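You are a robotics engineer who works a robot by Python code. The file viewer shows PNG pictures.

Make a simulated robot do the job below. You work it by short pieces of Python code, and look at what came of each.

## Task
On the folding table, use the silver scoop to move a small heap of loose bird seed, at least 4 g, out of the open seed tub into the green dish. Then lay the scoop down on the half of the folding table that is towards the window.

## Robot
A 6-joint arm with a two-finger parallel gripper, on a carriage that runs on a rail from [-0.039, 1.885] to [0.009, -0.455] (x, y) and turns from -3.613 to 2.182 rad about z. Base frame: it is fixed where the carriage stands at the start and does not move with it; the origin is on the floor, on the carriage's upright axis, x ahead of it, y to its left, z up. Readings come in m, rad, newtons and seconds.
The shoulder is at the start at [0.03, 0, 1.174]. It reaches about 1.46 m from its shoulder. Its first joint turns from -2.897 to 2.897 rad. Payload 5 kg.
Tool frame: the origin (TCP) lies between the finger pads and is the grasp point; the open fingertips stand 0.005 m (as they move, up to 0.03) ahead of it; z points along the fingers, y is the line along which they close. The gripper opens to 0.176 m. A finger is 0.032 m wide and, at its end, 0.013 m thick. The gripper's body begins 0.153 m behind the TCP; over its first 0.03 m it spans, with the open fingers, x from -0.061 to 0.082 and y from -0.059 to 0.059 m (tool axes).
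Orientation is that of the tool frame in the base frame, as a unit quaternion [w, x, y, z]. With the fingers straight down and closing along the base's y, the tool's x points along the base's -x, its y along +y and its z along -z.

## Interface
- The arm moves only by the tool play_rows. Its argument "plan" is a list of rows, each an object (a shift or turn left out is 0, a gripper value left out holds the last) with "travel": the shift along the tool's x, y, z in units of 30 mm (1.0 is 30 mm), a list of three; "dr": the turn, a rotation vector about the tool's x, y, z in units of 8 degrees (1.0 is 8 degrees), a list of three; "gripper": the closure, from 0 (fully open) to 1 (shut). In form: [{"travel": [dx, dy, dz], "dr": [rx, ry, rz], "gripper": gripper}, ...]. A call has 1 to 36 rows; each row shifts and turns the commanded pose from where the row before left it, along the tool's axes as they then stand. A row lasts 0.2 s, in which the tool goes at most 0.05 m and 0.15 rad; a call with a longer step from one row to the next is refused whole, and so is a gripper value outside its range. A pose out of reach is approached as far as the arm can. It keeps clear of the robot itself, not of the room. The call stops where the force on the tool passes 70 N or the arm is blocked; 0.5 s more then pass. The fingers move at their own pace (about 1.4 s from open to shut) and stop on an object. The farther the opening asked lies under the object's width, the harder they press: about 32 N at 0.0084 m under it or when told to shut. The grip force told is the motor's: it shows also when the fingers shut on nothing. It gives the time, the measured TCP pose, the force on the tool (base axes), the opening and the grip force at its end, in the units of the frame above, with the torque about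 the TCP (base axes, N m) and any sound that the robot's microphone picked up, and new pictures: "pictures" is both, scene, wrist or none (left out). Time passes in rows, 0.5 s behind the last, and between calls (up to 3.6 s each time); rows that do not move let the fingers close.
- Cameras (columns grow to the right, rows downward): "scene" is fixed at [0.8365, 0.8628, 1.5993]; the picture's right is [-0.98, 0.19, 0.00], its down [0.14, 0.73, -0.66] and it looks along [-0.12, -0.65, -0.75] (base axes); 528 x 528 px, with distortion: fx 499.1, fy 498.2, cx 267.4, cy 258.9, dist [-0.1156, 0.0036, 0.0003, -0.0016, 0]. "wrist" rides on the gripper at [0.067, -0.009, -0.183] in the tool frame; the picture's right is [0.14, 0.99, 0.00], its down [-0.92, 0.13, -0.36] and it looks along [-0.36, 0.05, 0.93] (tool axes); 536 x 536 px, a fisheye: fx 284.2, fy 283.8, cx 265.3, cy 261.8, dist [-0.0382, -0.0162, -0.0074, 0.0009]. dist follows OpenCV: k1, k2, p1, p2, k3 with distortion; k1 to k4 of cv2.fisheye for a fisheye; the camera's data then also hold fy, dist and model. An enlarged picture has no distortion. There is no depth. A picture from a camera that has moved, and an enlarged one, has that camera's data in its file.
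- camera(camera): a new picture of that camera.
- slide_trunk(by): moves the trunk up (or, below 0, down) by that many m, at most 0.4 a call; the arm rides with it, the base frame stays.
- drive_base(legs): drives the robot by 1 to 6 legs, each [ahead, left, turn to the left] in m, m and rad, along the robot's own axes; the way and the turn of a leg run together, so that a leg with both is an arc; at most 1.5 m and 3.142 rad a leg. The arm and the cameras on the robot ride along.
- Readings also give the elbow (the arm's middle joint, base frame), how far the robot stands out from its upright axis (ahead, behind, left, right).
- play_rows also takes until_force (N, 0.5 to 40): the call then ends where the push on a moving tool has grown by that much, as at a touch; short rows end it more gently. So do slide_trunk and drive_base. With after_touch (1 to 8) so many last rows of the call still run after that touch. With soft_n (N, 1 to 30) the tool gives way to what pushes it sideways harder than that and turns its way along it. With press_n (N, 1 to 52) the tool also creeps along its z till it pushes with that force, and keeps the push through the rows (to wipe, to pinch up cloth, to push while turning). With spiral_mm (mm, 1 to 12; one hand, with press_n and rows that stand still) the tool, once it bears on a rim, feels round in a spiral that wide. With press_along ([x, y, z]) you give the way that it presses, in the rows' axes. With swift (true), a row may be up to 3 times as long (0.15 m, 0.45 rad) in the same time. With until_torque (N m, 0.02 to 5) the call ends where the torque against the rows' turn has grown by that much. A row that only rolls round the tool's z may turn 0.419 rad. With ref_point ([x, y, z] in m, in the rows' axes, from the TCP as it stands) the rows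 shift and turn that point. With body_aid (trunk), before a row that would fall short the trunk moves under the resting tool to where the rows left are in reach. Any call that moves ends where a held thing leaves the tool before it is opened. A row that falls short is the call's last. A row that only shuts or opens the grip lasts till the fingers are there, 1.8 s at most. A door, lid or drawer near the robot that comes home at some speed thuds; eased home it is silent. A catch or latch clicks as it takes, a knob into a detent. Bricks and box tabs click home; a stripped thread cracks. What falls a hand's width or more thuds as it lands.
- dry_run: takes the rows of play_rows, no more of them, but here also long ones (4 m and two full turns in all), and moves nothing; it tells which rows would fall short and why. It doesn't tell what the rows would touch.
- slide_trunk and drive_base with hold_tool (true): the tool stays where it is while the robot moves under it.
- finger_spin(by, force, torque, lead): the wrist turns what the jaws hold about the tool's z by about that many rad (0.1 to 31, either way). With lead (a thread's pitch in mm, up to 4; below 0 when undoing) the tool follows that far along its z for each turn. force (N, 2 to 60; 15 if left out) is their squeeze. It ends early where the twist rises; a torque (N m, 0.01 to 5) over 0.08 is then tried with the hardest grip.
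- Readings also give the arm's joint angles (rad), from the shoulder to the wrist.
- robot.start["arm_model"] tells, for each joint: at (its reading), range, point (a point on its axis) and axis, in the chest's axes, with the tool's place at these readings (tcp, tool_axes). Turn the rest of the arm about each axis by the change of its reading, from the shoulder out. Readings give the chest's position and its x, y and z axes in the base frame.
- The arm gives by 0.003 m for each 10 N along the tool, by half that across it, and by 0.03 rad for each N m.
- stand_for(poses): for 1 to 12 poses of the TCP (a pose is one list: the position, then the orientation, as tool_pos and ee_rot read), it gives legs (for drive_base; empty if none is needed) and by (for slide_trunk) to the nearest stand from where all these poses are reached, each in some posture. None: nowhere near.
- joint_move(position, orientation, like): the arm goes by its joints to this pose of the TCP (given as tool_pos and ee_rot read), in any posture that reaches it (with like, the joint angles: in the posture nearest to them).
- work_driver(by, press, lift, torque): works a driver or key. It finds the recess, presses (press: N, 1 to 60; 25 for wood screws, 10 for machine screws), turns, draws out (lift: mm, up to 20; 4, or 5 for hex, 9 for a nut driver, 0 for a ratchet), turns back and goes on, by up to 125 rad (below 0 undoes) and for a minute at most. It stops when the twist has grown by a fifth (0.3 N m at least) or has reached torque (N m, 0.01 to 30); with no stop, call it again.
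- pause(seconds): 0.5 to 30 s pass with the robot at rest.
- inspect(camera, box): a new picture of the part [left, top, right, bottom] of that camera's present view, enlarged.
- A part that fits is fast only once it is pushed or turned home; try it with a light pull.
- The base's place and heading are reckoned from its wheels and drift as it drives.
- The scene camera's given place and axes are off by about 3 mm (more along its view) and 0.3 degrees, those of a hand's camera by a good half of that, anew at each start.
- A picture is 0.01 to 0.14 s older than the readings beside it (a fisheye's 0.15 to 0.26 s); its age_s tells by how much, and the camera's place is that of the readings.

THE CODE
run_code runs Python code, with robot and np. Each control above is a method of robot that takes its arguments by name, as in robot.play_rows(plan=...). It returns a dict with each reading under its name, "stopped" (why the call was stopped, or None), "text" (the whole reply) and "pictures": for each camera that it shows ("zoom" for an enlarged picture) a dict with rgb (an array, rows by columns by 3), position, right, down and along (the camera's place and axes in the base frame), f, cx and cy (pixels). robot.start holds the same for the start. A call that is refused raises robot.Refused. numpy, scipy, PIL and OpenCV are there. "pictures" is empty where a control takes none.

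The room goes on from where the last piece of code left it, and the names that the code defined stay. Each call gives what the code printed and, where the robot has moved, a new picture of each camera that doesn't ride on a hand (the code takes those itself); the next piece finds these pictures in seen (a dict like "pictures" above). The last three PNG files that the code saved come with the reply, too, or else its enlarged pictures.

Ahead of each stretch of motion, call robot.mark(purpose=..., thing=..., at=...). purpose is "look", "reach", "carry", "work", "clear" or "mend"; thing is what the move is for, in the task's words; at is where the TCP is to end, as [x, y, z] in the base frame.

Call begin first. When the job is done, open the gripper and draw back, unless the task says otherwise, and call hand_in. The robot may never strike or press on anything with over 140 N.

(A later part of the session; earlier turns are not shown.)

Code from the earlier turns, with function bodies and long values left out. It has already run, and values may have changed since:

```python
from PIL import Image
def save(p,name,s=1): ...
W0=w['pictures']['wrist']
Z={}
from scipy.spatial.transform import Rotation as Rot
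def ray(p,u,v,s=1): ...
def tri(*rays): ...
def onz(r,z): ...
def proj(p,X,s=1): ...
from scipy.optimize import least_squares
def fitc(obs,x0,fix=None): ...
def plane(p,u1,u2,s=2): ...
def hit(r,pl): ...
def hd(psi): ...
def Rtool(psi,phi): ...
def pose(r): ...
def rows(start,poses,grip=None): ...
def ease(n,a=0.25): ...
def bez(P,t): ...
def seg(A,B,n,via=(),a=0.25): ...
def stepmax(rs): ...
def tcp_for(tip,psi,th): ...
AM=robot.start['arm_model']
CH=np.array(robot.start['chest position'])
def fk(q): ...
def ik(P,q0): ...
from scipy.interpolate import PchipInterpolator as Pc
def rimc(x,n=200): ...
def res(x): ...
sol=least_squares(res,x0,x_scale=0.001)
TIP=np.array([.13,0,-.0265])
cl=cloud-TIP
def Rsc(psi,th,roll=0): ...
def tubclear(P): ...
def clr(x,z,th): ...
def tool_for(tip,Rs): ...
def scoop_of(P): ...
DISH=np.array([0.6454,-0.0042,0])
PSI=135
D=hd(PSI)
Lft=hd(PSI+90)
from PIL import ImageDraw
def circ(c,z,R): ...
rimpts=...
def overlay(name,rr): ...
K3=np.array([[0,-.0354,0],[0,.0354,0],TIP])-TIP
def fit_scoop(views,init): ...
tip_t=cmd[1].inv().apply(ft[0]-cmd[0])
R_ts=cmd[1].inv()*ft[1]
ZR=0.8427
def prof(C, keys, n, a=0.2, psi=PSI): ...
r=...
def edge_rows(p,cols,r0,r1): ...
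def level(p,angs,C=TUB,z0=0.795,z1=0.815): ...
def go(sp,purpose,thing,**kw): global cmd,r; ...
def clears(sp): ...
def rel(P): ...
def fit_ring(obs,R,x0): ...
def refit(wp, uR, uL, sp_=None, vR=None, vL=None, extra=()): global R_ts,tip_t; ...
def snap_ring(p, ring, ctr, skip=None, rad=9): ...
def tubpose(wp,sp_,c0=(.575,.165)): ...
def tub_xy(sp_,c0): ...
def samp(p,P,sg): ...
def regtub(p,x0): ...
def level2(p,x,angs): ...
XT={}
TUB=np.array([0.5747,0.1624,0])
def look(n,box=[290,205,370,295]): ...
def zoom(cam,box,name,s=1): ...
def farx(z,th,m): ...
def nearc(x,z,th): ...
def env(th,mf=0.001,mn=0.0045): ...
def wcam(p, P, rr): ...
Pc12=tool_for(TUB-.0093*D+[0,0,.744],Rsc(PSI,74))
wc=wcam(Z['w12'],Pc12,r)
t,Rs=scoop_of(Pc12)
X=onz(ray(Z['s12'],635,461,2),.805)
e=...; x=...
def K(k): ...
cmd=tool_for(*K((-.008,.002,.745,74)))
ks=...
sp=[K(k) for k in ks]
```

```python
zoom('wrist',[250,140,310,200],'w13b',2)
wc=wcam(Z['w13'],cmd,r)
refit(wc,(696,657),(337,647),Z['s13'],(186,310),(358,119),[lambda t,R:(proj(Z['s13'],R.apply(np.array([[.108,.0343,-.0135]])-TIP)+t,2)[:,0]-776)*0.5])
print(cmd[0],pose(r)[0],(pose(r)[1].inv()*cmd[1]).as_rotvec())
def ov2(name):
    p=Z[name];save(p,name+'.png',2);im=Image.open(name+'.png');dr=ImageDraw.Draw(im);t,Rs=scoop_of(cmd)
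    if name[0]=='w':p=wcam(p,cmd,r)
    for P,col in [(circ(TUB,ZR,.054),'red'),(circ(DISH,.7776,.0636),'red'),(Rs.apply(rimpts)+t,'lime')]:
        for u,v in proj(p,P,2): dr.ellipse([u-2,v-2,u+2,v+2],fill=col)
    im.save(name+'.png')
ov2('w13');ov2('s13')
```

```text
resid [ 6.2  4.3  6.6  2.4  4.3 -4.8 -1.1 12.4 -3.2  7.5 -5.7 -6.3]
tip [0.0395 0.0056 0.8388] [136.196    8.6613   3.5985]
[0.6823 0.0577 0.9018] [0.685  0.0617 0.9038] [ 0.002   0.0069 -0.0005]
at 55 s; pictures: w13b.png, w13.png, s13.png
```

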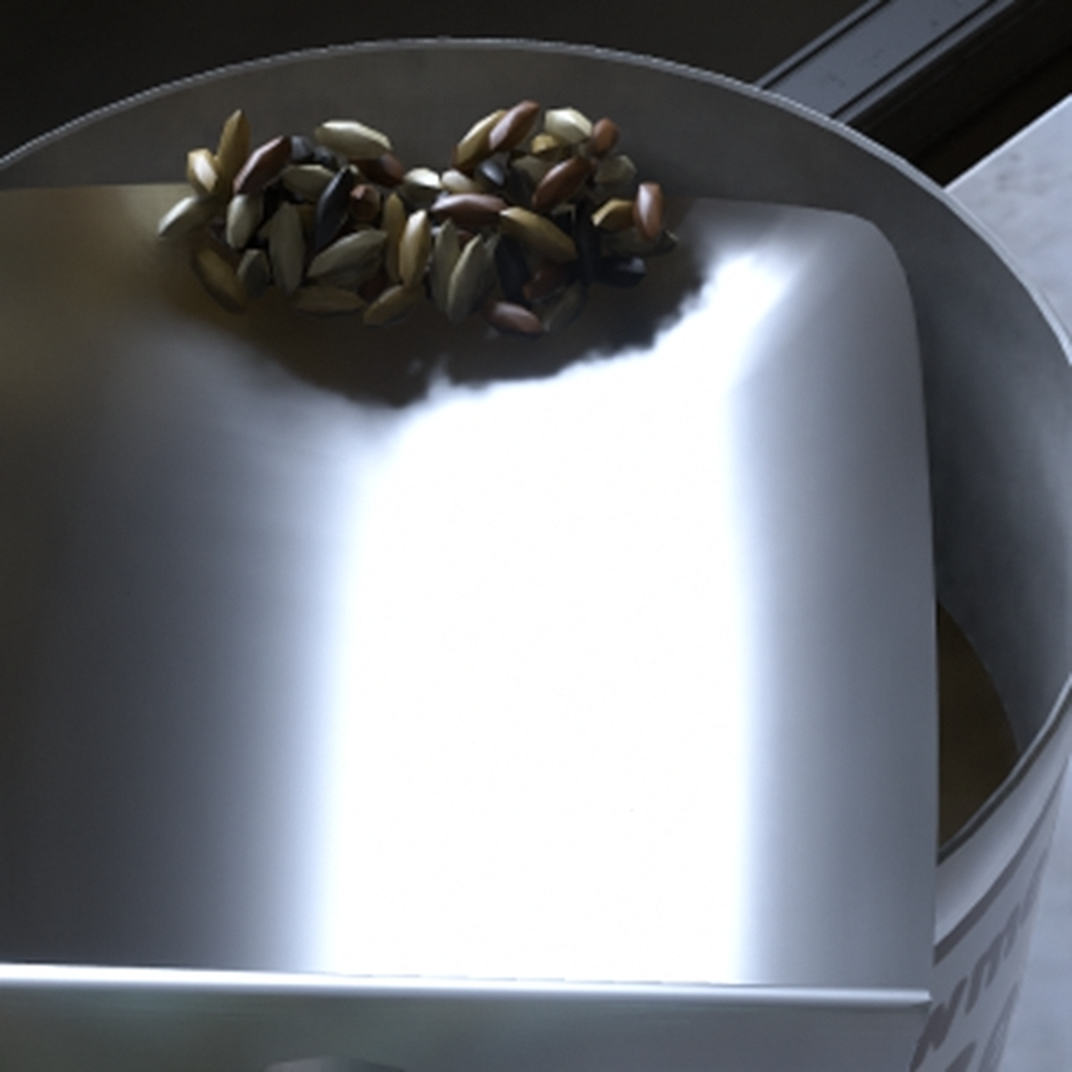

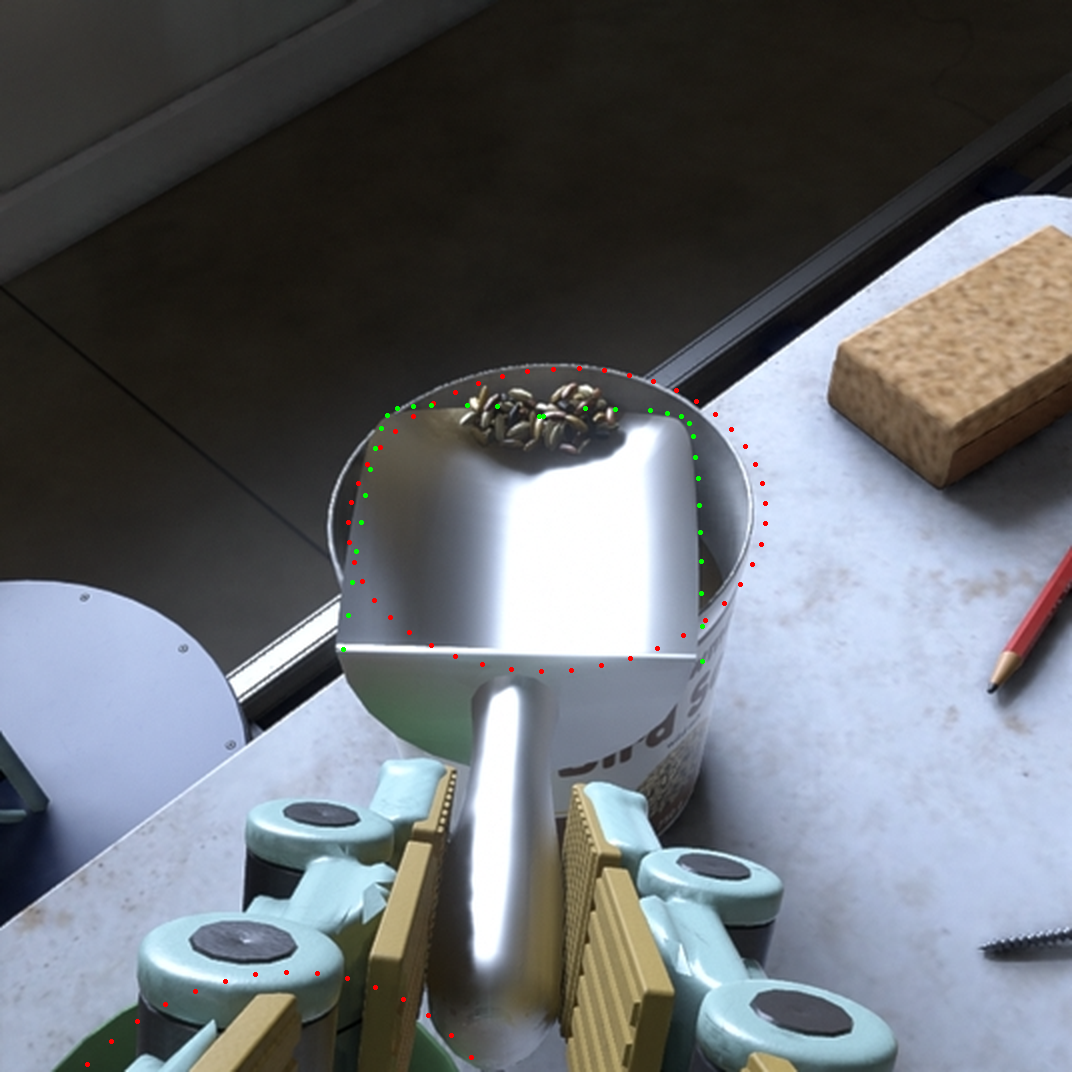

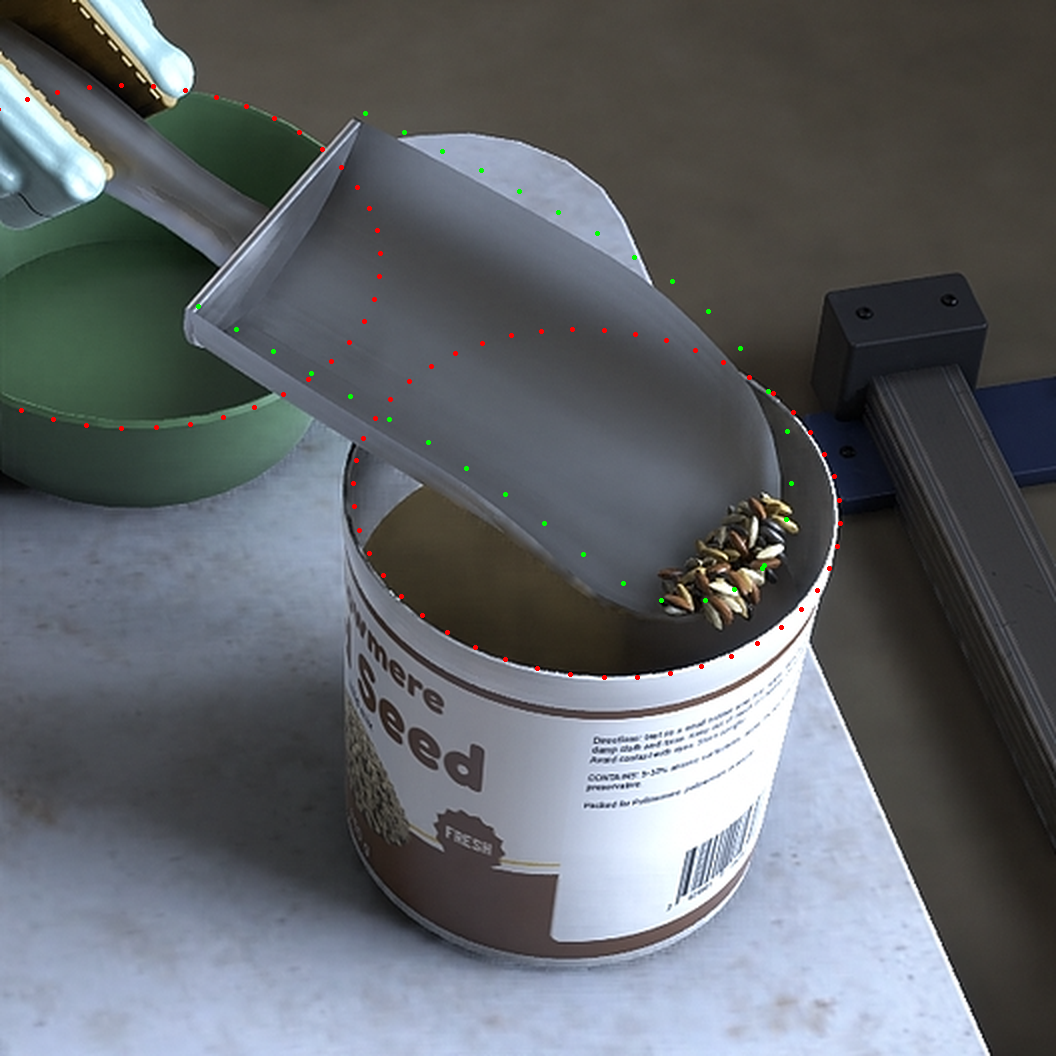

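```python
rs_,rw_,rh_=rimc(sol.x)
def curve_res(p,t,R,sg,pts):
    uv=proj(p,R.apply(np.stack([rs_,sg*rw_,rh_],1)-TIP)+t,2);o=[]
    for q in pts:
        d=np.linalg.norm(uv-q,axis=1);i=min(d.argmin(),len(d)-2);tt=uv[i+1]-uv[i];tt/=np.linalg.norm(tt);e=np.array(q)-uv[i];o.append(tt[0]*e[1]-tt[1]*e[0])
    return np.array(o)
def refit2(views):
    global tip_t,R_ts
    t,Rs=scoop_of(cmd)
    def f(x):
        t2,R2=t+x[:3],Rot.from_rotvec(x[3:])*Rs;o=[]
        for p,cs,pr,pl_ in views:
            o+=[(proj(p,R2.apply(K3[:len(cs)])+t2,2)-cs).ravel(),0.6*curve_res(p,t2,R2,-1,pr),0.6*curve_res(p,t2,R2,1,pl_)]
        return np.concatenate(o)
    s=least_squares(f,np.zeros(6),x_scale=0.01);t2,R2=t+s.x[:3],Rot.from_rotvec(s.x[3:])*Rs
    print('resid',s.fun.round(1));print('tip',rel(t2),R2.as_euler('ZYX',degrees=True))
    tip_t=cmd[1].inv().apply(t2-cmd[0]);R_ts=cmd[1].inv()*R2
    print('grip point in tool',tip_t+R_ts.apply(np.array([-0.06,0,-0.006])-TIP))
print(fk(r['joint angles'])[0]-CH+r['chest position'],pose(r)[0])
cmd=(pose(r)[0],cmd[1]);TUB=np.array([.5759,.1614,0])
refit2([(wcam(Z['w13'],cmd,r),[(696,657),(337,647)],[(697,560),(694,470),(682,421),(645,414)],[(348,550),(362,470),(385,418),(430,409)]),
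        (Z['s13'],[(186,310),(358,119)],[(300,385),(440,473),(600,592),(660,614)],[(470,180),(600,252),(700,325),(760,402),(779,470)])])
t,Rs=scoop_of(cmd)
sp=seg((t,Rs),(TUB+.022*D+[0,0,.892],Rsc(PSI,-15)),7,via=[t+[0,0,.03]],a=0.35);clears(sp)
print(ik(tool_for(*sp[-1]),r['joint angles']))
go(sp,'carry','bird seed in the scoop')
zoom('scene',[265,175,365,285],'s14',2);ov2('s14')
zoom('wrist',[170,90,370,290],'w14',2);ov2('w14')
```

```text
[0.6865 0.0618 0.9025] [0.685  0.0617 0.9038]
resid [ 2.7  3.9  2.8  2.8 -2.  -1.8  2.8  1.  -2.8 -3.5 -1.2 -1.4  4.7 -0.6
  2.  -1.5  5.2  4.5 -2.1  0.2  4.8  3.5  2.9 -1.7  2.6]
tip [0.0409 0.0009 0.839 ] [135.9039   9.6456   3.1063]
grip point in tool [-0.0068 -0.0014  0.0122]
[6.5, 8.9, 12.2, 15.5, 18.6, 20.8, 21.6]
(array([0.1887, 1.2496, 0.    , 1.309 , 0.5316, 1.7849, 0.4242]), np.float64(4.642120021713936e-14))
(np.float64(0.009708790623777263), np.float64(0.09535667275921894)) every row is in reach
t 56.8 stopped None F [-0.7, 0.0, -0.7] T [-0.07, -0.03, 0.01] tip err [ 0.0003 -0.002  -0.0024] []
at 58 s; pictures: scene, s14.png, w14.png
```

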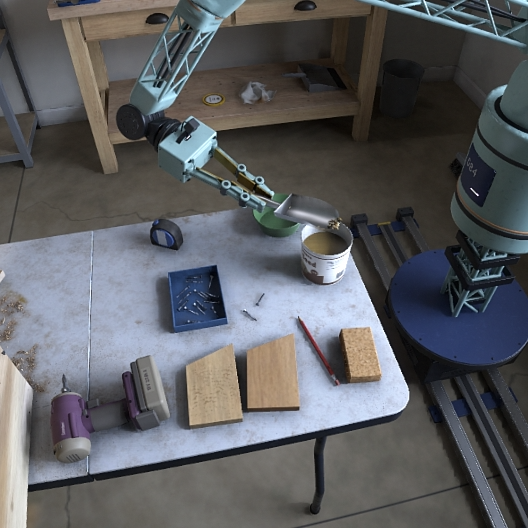

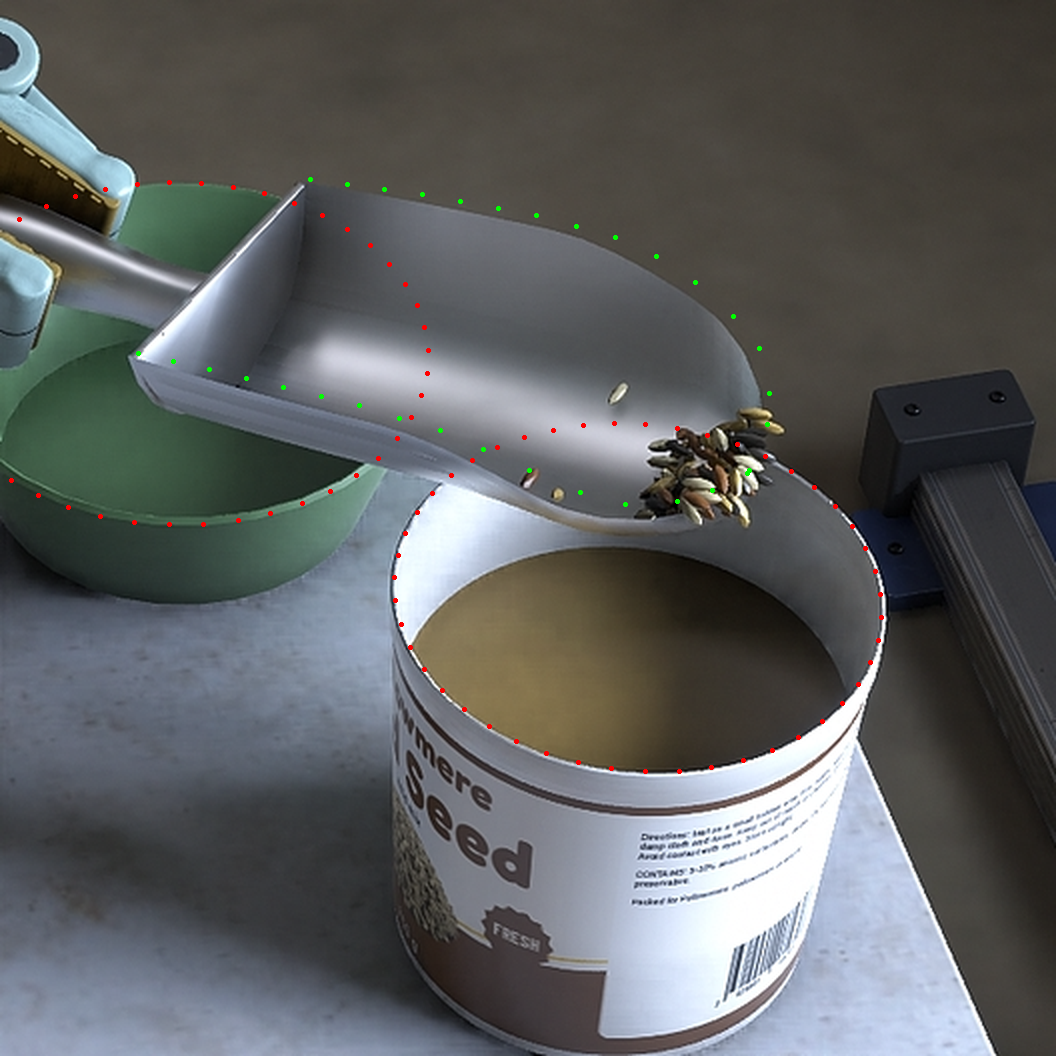

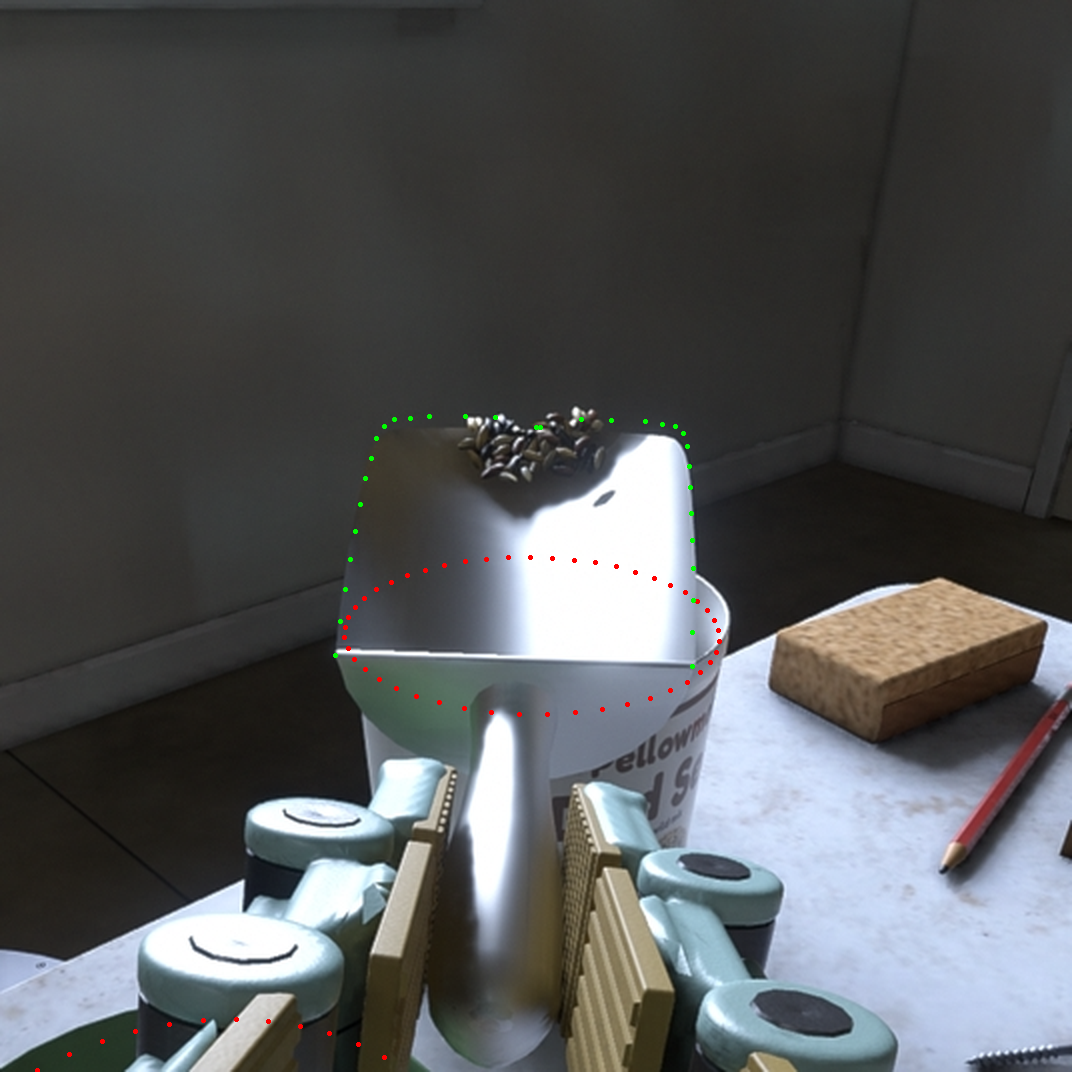

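```python
refit2([(wcam(Z['w14'],cmd,r),[(694,663),(336,651)],[(695,570),(692,490),(683,443),(645,434)],[(346,570),(360,490),(381,436),(430,428)]),
        (Z['s14'],[(130,357),(303,184)],[(260,394),(400,434),(520,492),(620,520)],[(420,204),(570,236),(660,283),(730,342),(758,400)])])
def dishclear(s):
    P=s[1].apply(cl)+s[0]-DISH;rr=np.hypot(P[:,0],P[:,1]);z=P[:,2];A=np.array([.047,.741]);B=np.array([.0636,.7776]);q=np.stack([rr,z],1)
    tt=np.clip((q-A)@(B-A)/((B-A)@(B-A)),0,1);return min(np.linalg.norm(q-A-tt[:,None]*(B-A),axis=1).min(),(z-.741).min())
def wprof(keys,n,a=0.2):
    # keys: x,y,z of the tip, heading, pitch, roll
    keys=np.array(keys,float);mk=lambda k:(k[:3].copy(),Rsc(*k[3:]))
    d=np.linalg.norm(np.diff(keys[:,:3],axis=0),axis=1);an=np.array([(mk(keys[i])[1].inv()*mk(keys[i+1])[1]).magnitude() for i in range(len(keys)-1)])
    s=np.r_[0,np.cumsum(np.hypot(d,0.2*an))];s/=s[-1]
    return [mk(k) for k in Pc(s,keys)(ease(n,a))]
def now(): t,Rs=scoop_of(cmd);return [*t,*Rs.as_euler('ZYX',degrees=True)]
def joints(sp):
    q=r['joint angles'];Q=[]
    for s in sp: q,e=ik(tool_for(*s),q);Q.append(q)
    Q=np.array(Q);print('min',Q.min(0),'max',Q.max(0),'step',np.abs(np.diff(Q,axis=0)).max(0))
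def to_dish():
    return wprof([now(),[.605,.095,.882,131,-13,0],[.640,.010,.828,127,-3,0],[.642,.000,.792,126,20,0],[.640,.002,.768,126,45,0],[.643,-.001,.760,126,80,0]],28,a=0.14)
sp=to_dish();clears(sp);print([round(float(dishclear(s)*1000)) for s in sp]);joints(sp)
go(sp+[sp[-1]],'work','bird seed into the green dish')
zoom('scene',[240,160,320,245],'s15',2)
zoom('wrist',[190,100,360,270],'w15',2)
```

```text
resid [ 3.1  4.4  3.4  4.6 -2.2 -2.4  0.8  1.9 -3.3 -4.7 -4.1 -2.9  3.4 -3.5
  3.8 -4.6  4.4  2.1  1.  -1.6  4.4  1.3  5.7  1.7  2.9]
tip [ 0.0216 -0.0014  0.8869] [134.7652 -12.6716  -0.0318]
grip point in tool [-0.0047 -0.0012  0.0101]
[20.7, 22.4, 25.1, 28.5, 32.0, 35.9, 44.6, -179.0, -204.0, -226.0, -240.8, -247.5, -249.6, -250.1, -248.7, -245.2, -239.9, -232.9, -218.5, -204.0, -190.9, -179.5, -169.7, -160.7, -152.9, -148.0, -145.1, -144.2]
[78, 76, 74, 73, 73, 72, 69, 62, 56, 51, 44, 39, 35, 33, 31, 31, 30, 31, 29, 26, 24, 22, 21, 20, 19, 19, 19, 19]
min [-0.1684  0.5544  0.      1.0447 -0.9753  0.3843  0.4251] max [0.3831 1.3365 0.     2.2531 0.5308 1.907  2.153 ] step [0.0666 0.0791 0.     0.1017 0.2725 0.1282 0.3271]
(np.float64(0.02306556447518394), np.float64(0.1104244824572193)) every row is in reach
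t 63.8 stopped None F [-0.6, 0.3, -1.5] T [0.0, -0.01, -0.01] tip err [ 0.0013 -0.0026 -0.    ] []
at 64 s; pictures: scene, s15.png, w15.png
```

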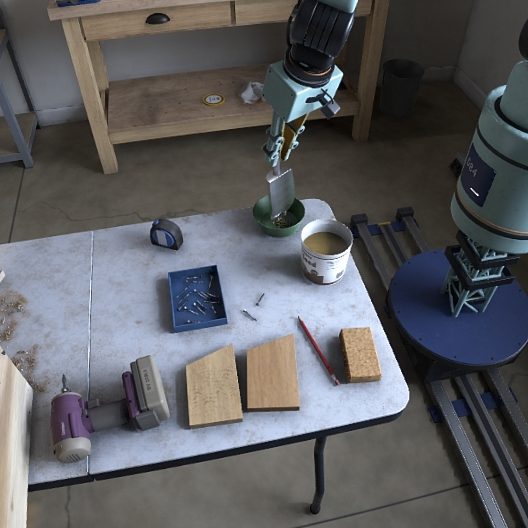

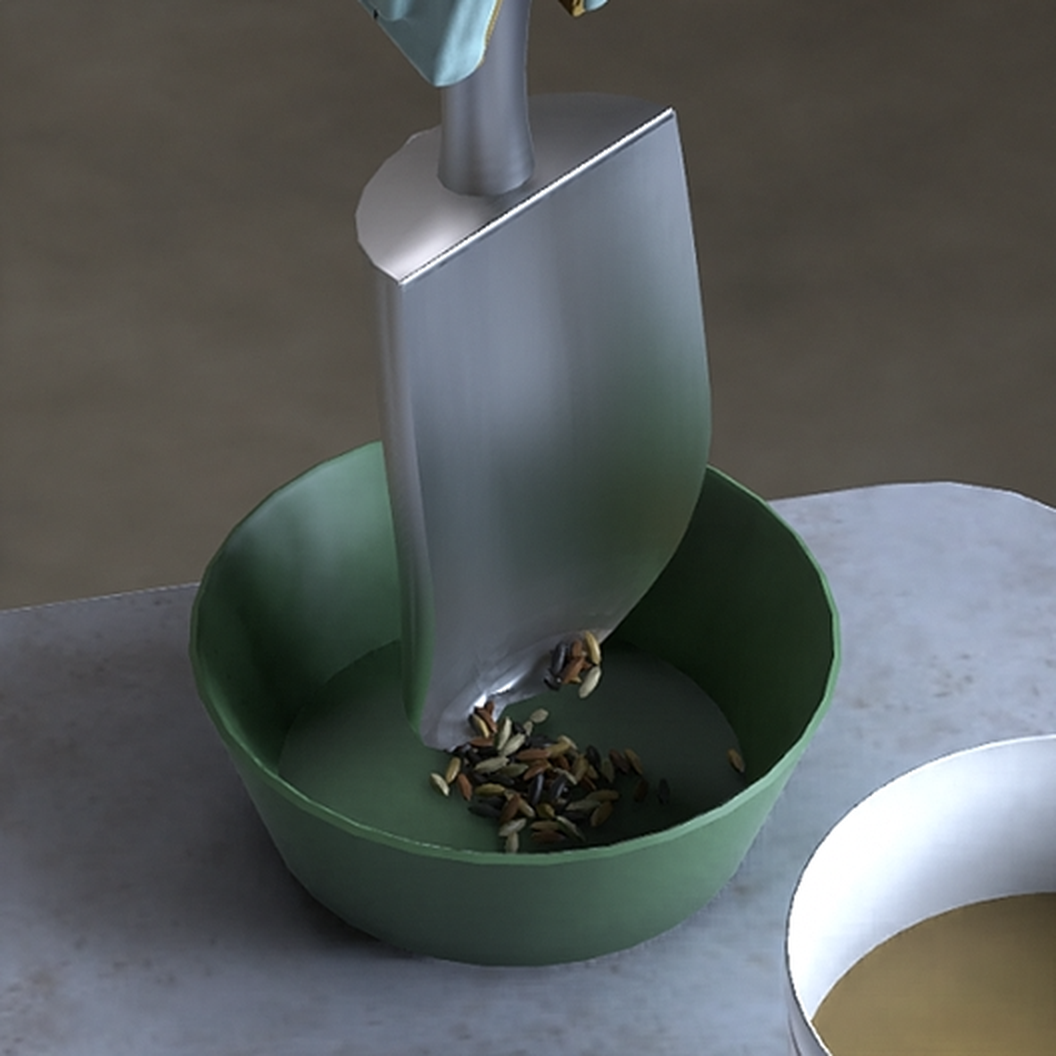

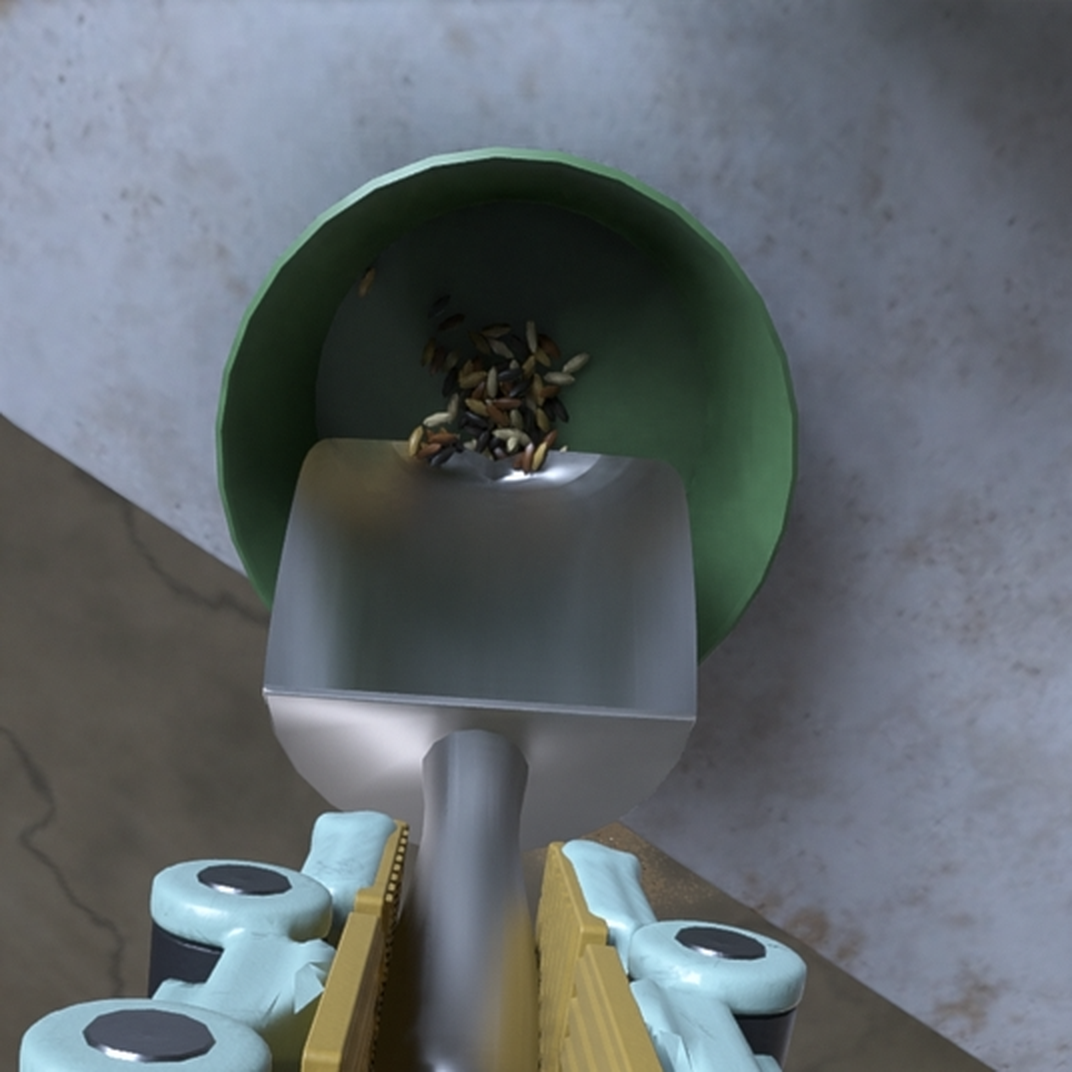

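```python
def bright(n,g=0.55):
    im=np.asarray(Z[n]['rgb']).astype(float);Image.fromarray((255*(im/255)**g).astype(np.uint8)).resize((im.shape[1]*2,im.shape[0]*2),Image.LANCZOS).save(n+'.png')
refit2([(wcam(Z['w15'],cmd,r),[(696,718),(263,690)],[(697,620),(693,540),(680,474),(640,458)],[(273,600),(290,520),(312,450),(360,439)]),
        (Z['s15'],[(399,284),(674,109)],[(413,400),(432,560),(434,660),(428,735)],[(692,220),(710,380),(700,500),(665,572),(620,625)])])
zoom('wrist',[250,132,296,178],'w15b',2);bright('w15b')
zoom('scene',[262,198,300,236],'s15b',2);bright('s15b')
W=robot.camera(camera='wrist')['pictures']['wrist'];save(W,'w15full.png',2)
print(Z['w15b']['f'],Z['s15b']['f'])
```

```text
resid [-1.   0.5  0.6 -0.8  1.   0.8 -1.4 -0.8 -1.5 -0.   1.5  2.4 -1.2  1.4
 -0.5 -2.1  1.   0.1  0.5 -2.8  1.9  1.6  2.1 -4.9 -1.6]
tip [-0.1678  0.0714  0.7568] [132.1706  81.426    9.0972]
grip point in tool [-0.0047 -0.      0.0132]
1999.5 6893.9
at 64 s; pictures: w15b.png, s15b.png, w15full.png
```

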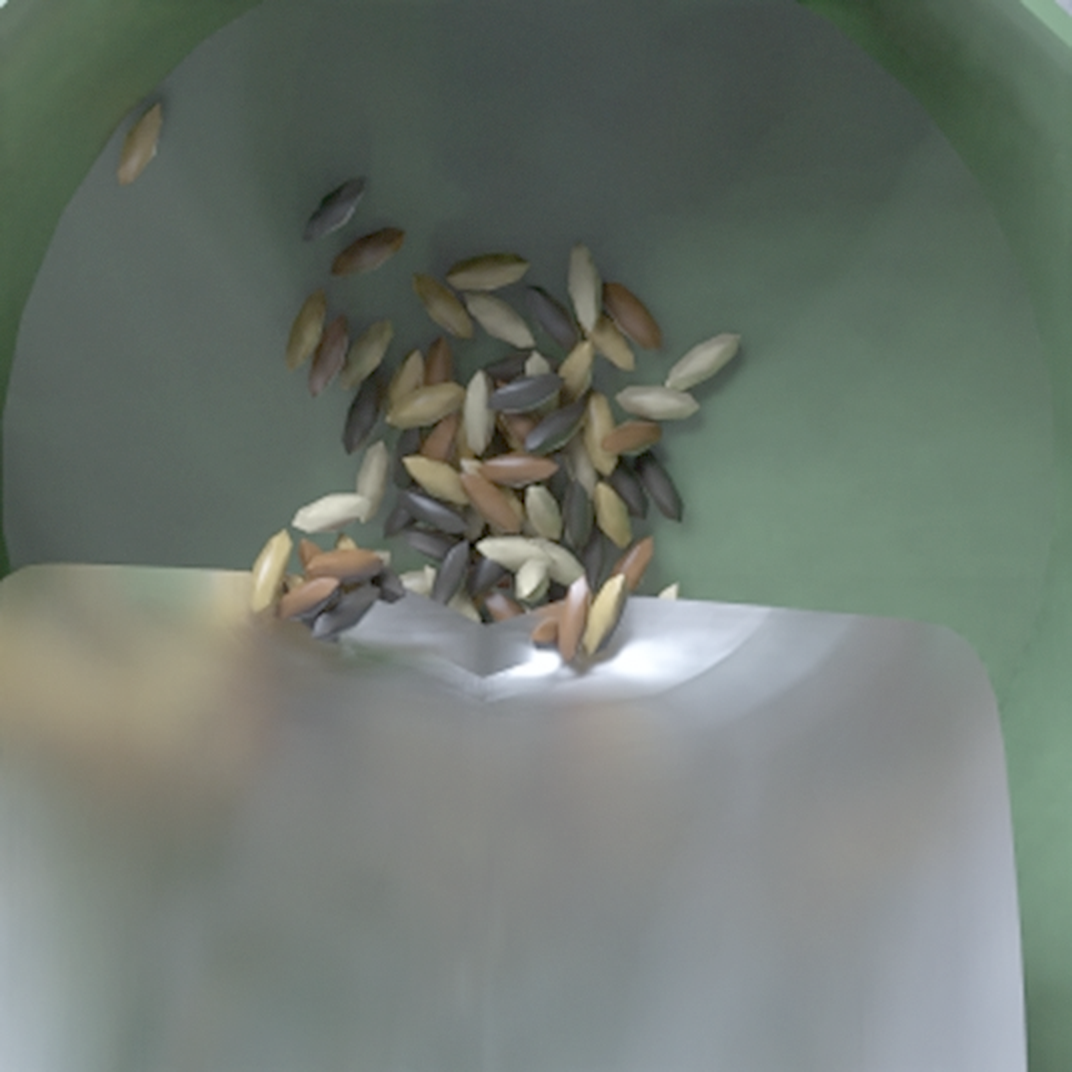

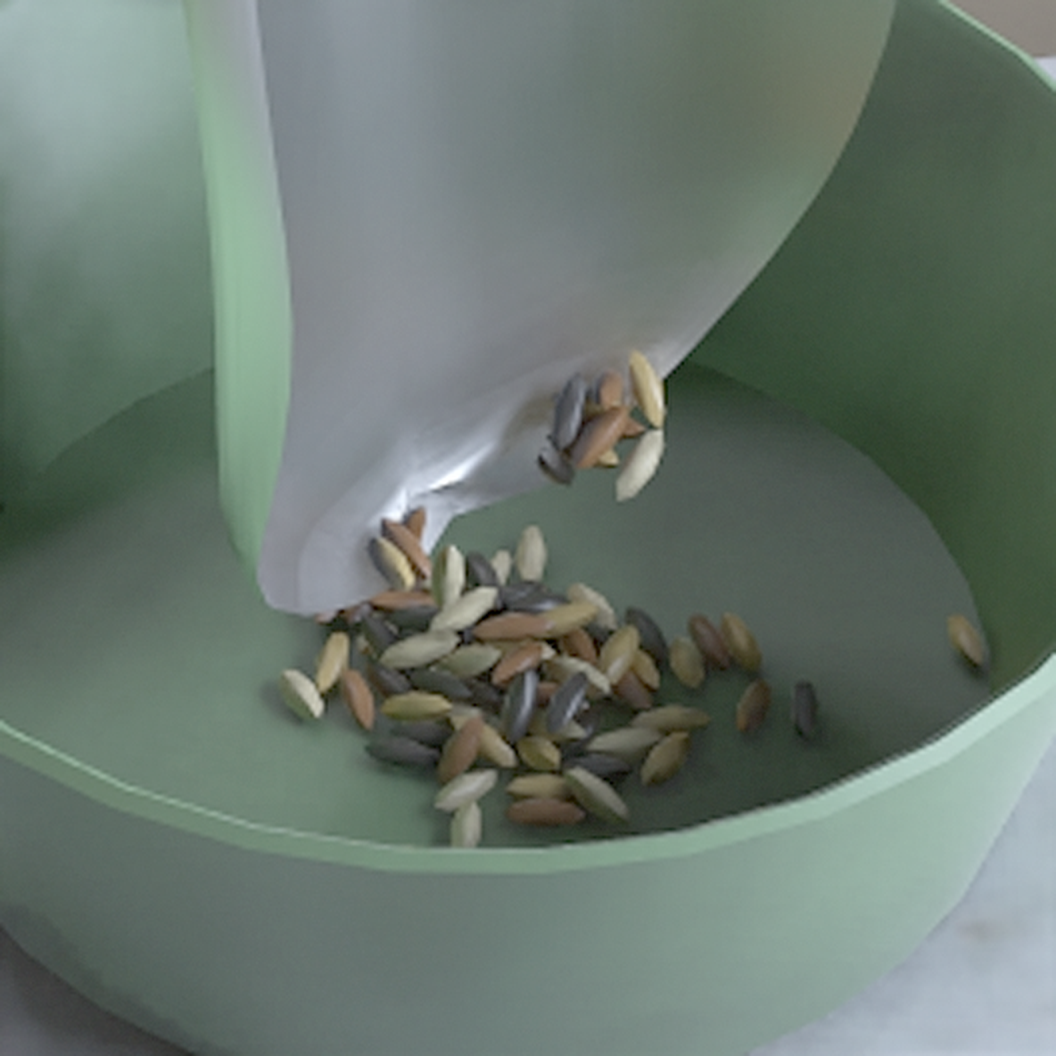

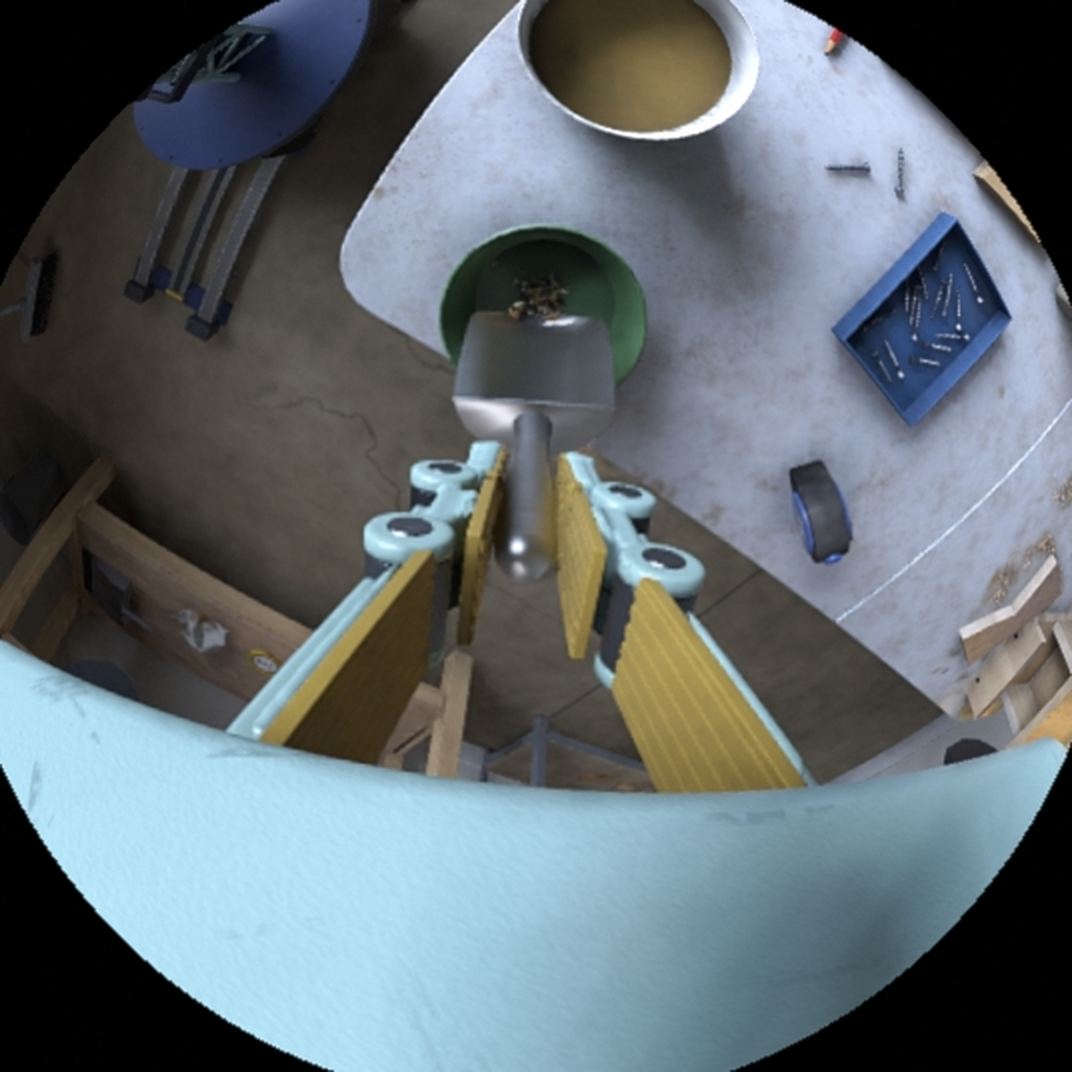

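```python
def tubclear(P):
    rr=np.hypot(P[:,0],P[:,1]);z=P[:,2];Rin=0.0532-(ZR-np.minimum(z,ZR))*0.045
    low=np.minimum(Rin-rr,z-0.742) if rr[z.argmin()]<0.06 else rr-0.055
    return np.where(z<ZR,low,np.hypot(rr-0.0535,z-ZR)).min()
def Wk(k): t,_=K(k);return [*t,PSI,k[3],0]
def back_to_tub(x0=-.012,th=76):
    A=scoop_of(cmd)
    P=np.array([A[0],[.640,.012,.825],[.612,.085,.872],K((x0,0,.845,0))[0],K((x0,0,.80,0))[0],K((x0,0,.768,0))[0]])
    s=np.r_[0,np.cumsum(np.linalg.norm(np.diff(P,axis=0),axis=1))];s/=s[-1];R0=Rsc(PSI,th)
    rv=np.array([(R0.inv()*R).as_rotvec() for R in [A[1],Rsc(127,69),Rsc(131,64),Rsc(PSI,69),Rsc(PSI,th-2),R0]])
    e=ease(16,0.22);return [(p,R0*Rot.from_rotvec(v)) for p,v in zip(Pc(s,P)(e),Pc(s,rv)(e))]
sp=back_to_tub();clears(sp);print([round(float(dishclear(s)*1000)) for s in sp]);joints(sp)
assert min(tubclear(s[1].apply(cl)+s[0]-TUB) for s in sp)>0.008
go(sp,'carry','silver scoop to the seed tub')
def look(n,box=[280,195,370,295]):
    global TUB
    zoom('scene',box,'s'+n,2)
    x=regtub(Z['s'+n],[TUB[0]-.5742,TUB[1]-.168,.001,.001,list(XT.values())[-1][4]]);XT[n]=x;print('tub',x)
    TUB=np.array([.5742+x[0],.168+x[1],0]);ov2('s'+n)
    zoom('wrist',[170,90,370,290],'w'+n,2);ov2('w'+n)
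look('16',[280,185,370,295])
```

```text
[106.4, 107.0, 105.9, 102.0, 94.4, 78.6, 59.8, 43.8, 27.2, 25.2, 30.5, 21.7, 16.6, 15.8, 15.3, 15.1]
[20, 32, 44, 57, 67, 76, 87, 97, 104, 115, 107, 87, 59, 41, 30, 27]
min [-0.3726  0.4053  0.      2.0806 -0.9236  0.3439  1.0631] max [-0.0202  0.5467  0.      2.2945 -0.0625  0.6334  2.086 ] step [0.0726 0.0324 0.     0.0447 0.243  0.0637 0.2999]
(np.float64(0.037334872659196154), np.float64(0.07360539740903482)) every row is in reach
t 68.0 stopped None F [0.5, -0.1, -1.0] T [-0.04, 0.01, -0.05] tip err [ 0.0015 -0.0026 -0.0022] []
tub [ 0.0017 -0.0066 -0.0004  0.0007 -0.0061]
at 68 s; pictures: scene, s16.png, w16.png
```

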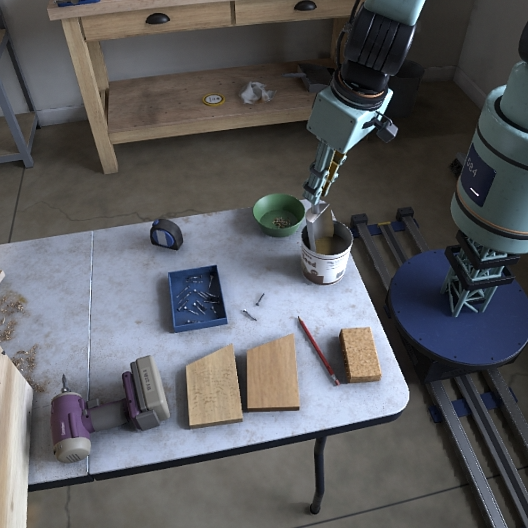

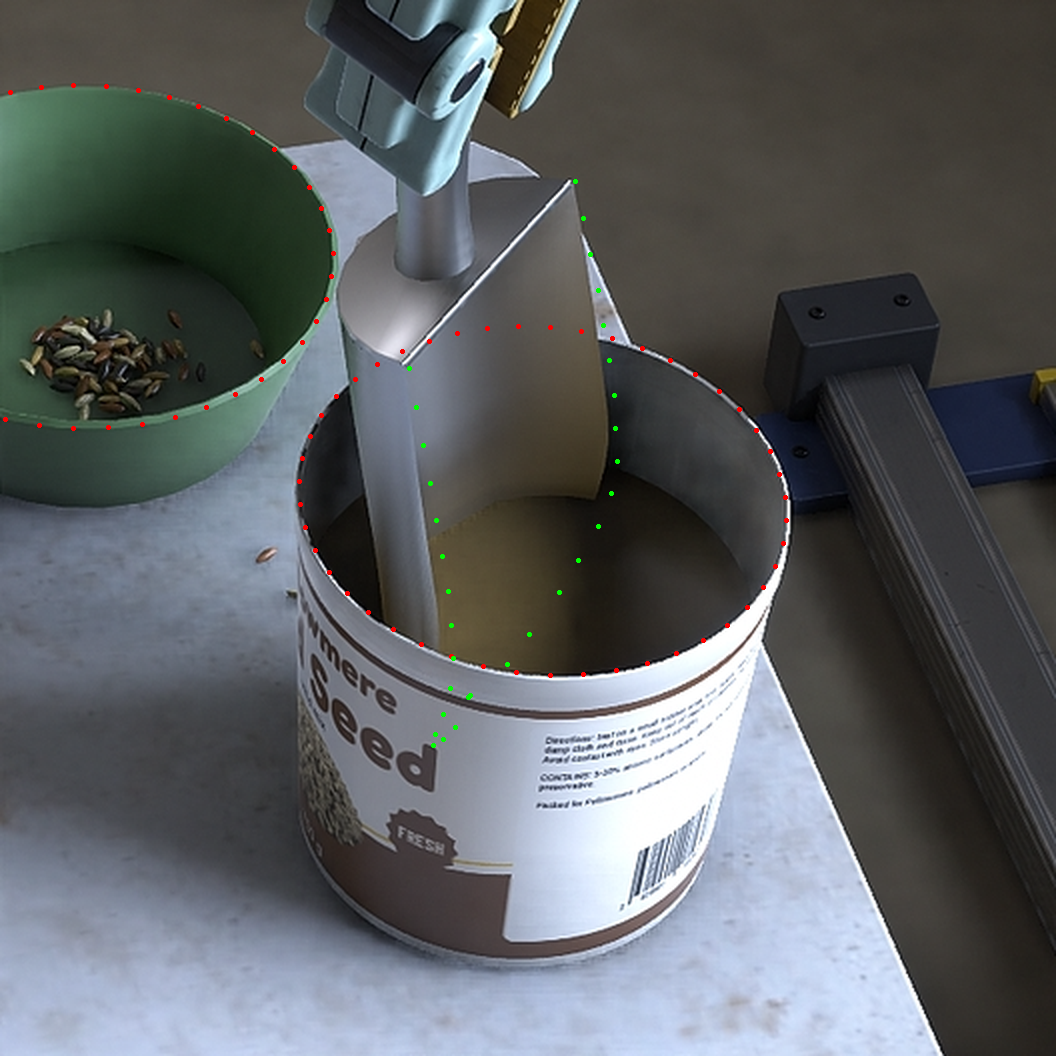

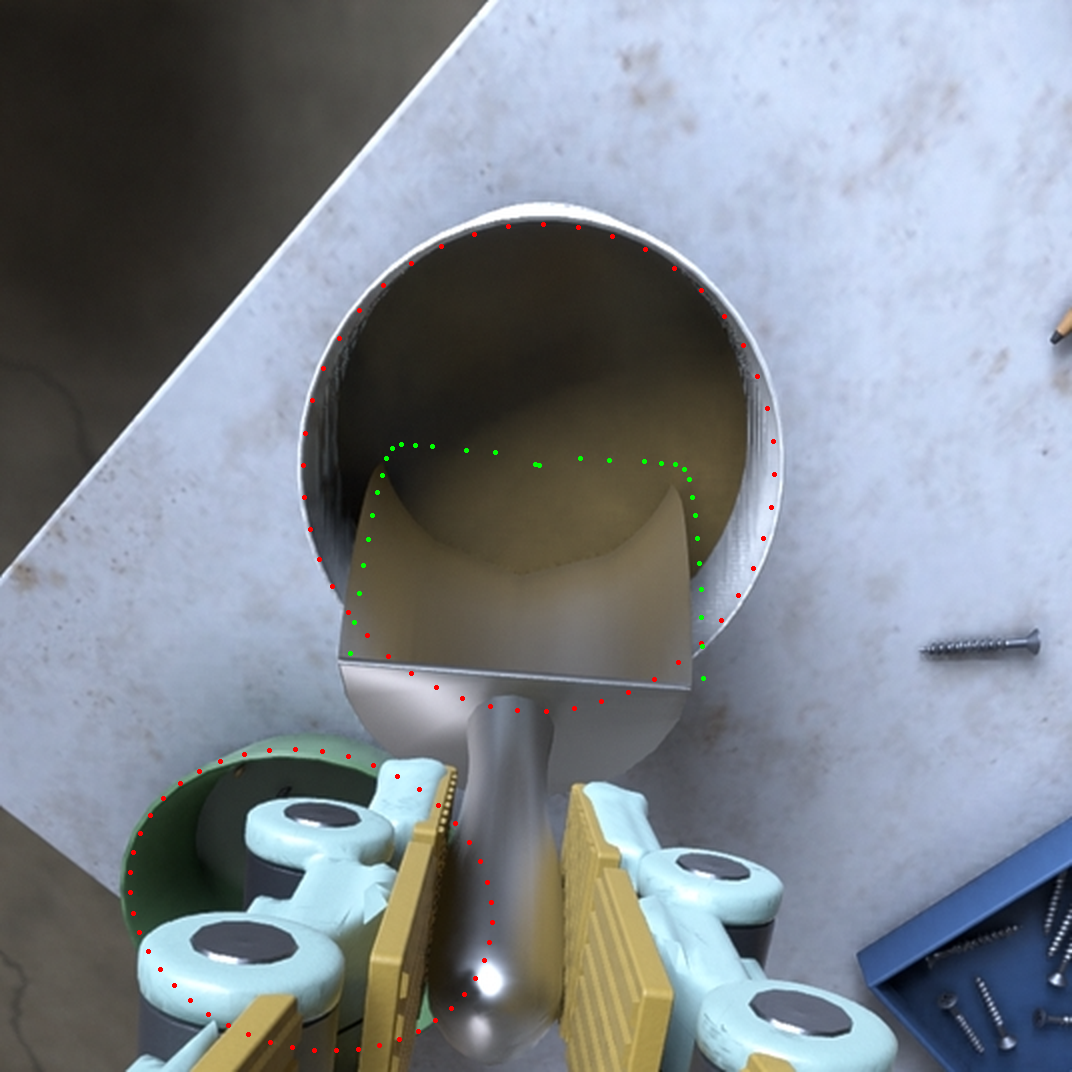

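```python
p0,R0=pose(robot.start);R0=Rot.from_matrix(np.array(AM['tool_axes']).T)
CAMT={'position':R0.inv().apply(W0['position']-p0),**{k:R0.inv().apply(W0[k]) for k in ('right','down','along')}};print(CAMT)
def wcam(p,P,rr=None):
    o=dict(p);o['position']=P[0]+P[1].apply(CAMT['position'])
    for k in ('right','down','along'):o[k]=P[1].apply(CAMT[k])
    return o
I=(np.zeros(3),Rot.identity())
for n,us in [('w2_scoop',[(714,618),(342,616)]),('w9',[(702,630),(335,630)]),('w12',[(700,637),(335,633)]),('w13',[(696,657),(337,647)]),('w14',[(694,663),(336,651)]),('w15',[(696,718),(263,690)]),('w16',[(691,689),(339,660)])]:
    c_=wcam(Z[n],I);print(n,[proj(wcam(Z['w16'],I),sum(x*k for x,k in zip(ray(c_,*u,2),(1,.23))),2)[0].round(1) for u in us])
zoom('scene',[255,215,335,295],'s16b',2)
W=robot.camera(camera='wrist')['pictures']['wrist'];save(W,'w16full.png',2)
zoom('scene',[295,165,345,215],'s16c',2)
```

```text
{'position': array([ 0.0673, -0.0095, -0.1836]), 'right': array([ 0.1373,  0.9905, -0.0002]), 'down': array([-0.9227,  0.1278, -0.3638]), 'along': array([-0.3604,  0.0502,  0.9314])}
w2_scoop [array([714. , 618.1]), array([342. , 616.1])]
w9 [array([702. , 630.1]), array([335. , 630.1])]
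w12 [array([700. , 637.1]), array([335. , 633.1])]
w13 [array([696. , 657.1]), array([337. , 647.1])]
w14 [array([694. , 663.1]), array([336. , 651.1])]
w15 [array([692.8, 682.3]), array([337.6, 659.3])]
w16 [array([691. , 689.1]), array([339. , 660.1])]
at 68 s; pictures: s16b.png, w16full.png, s16c.png
```

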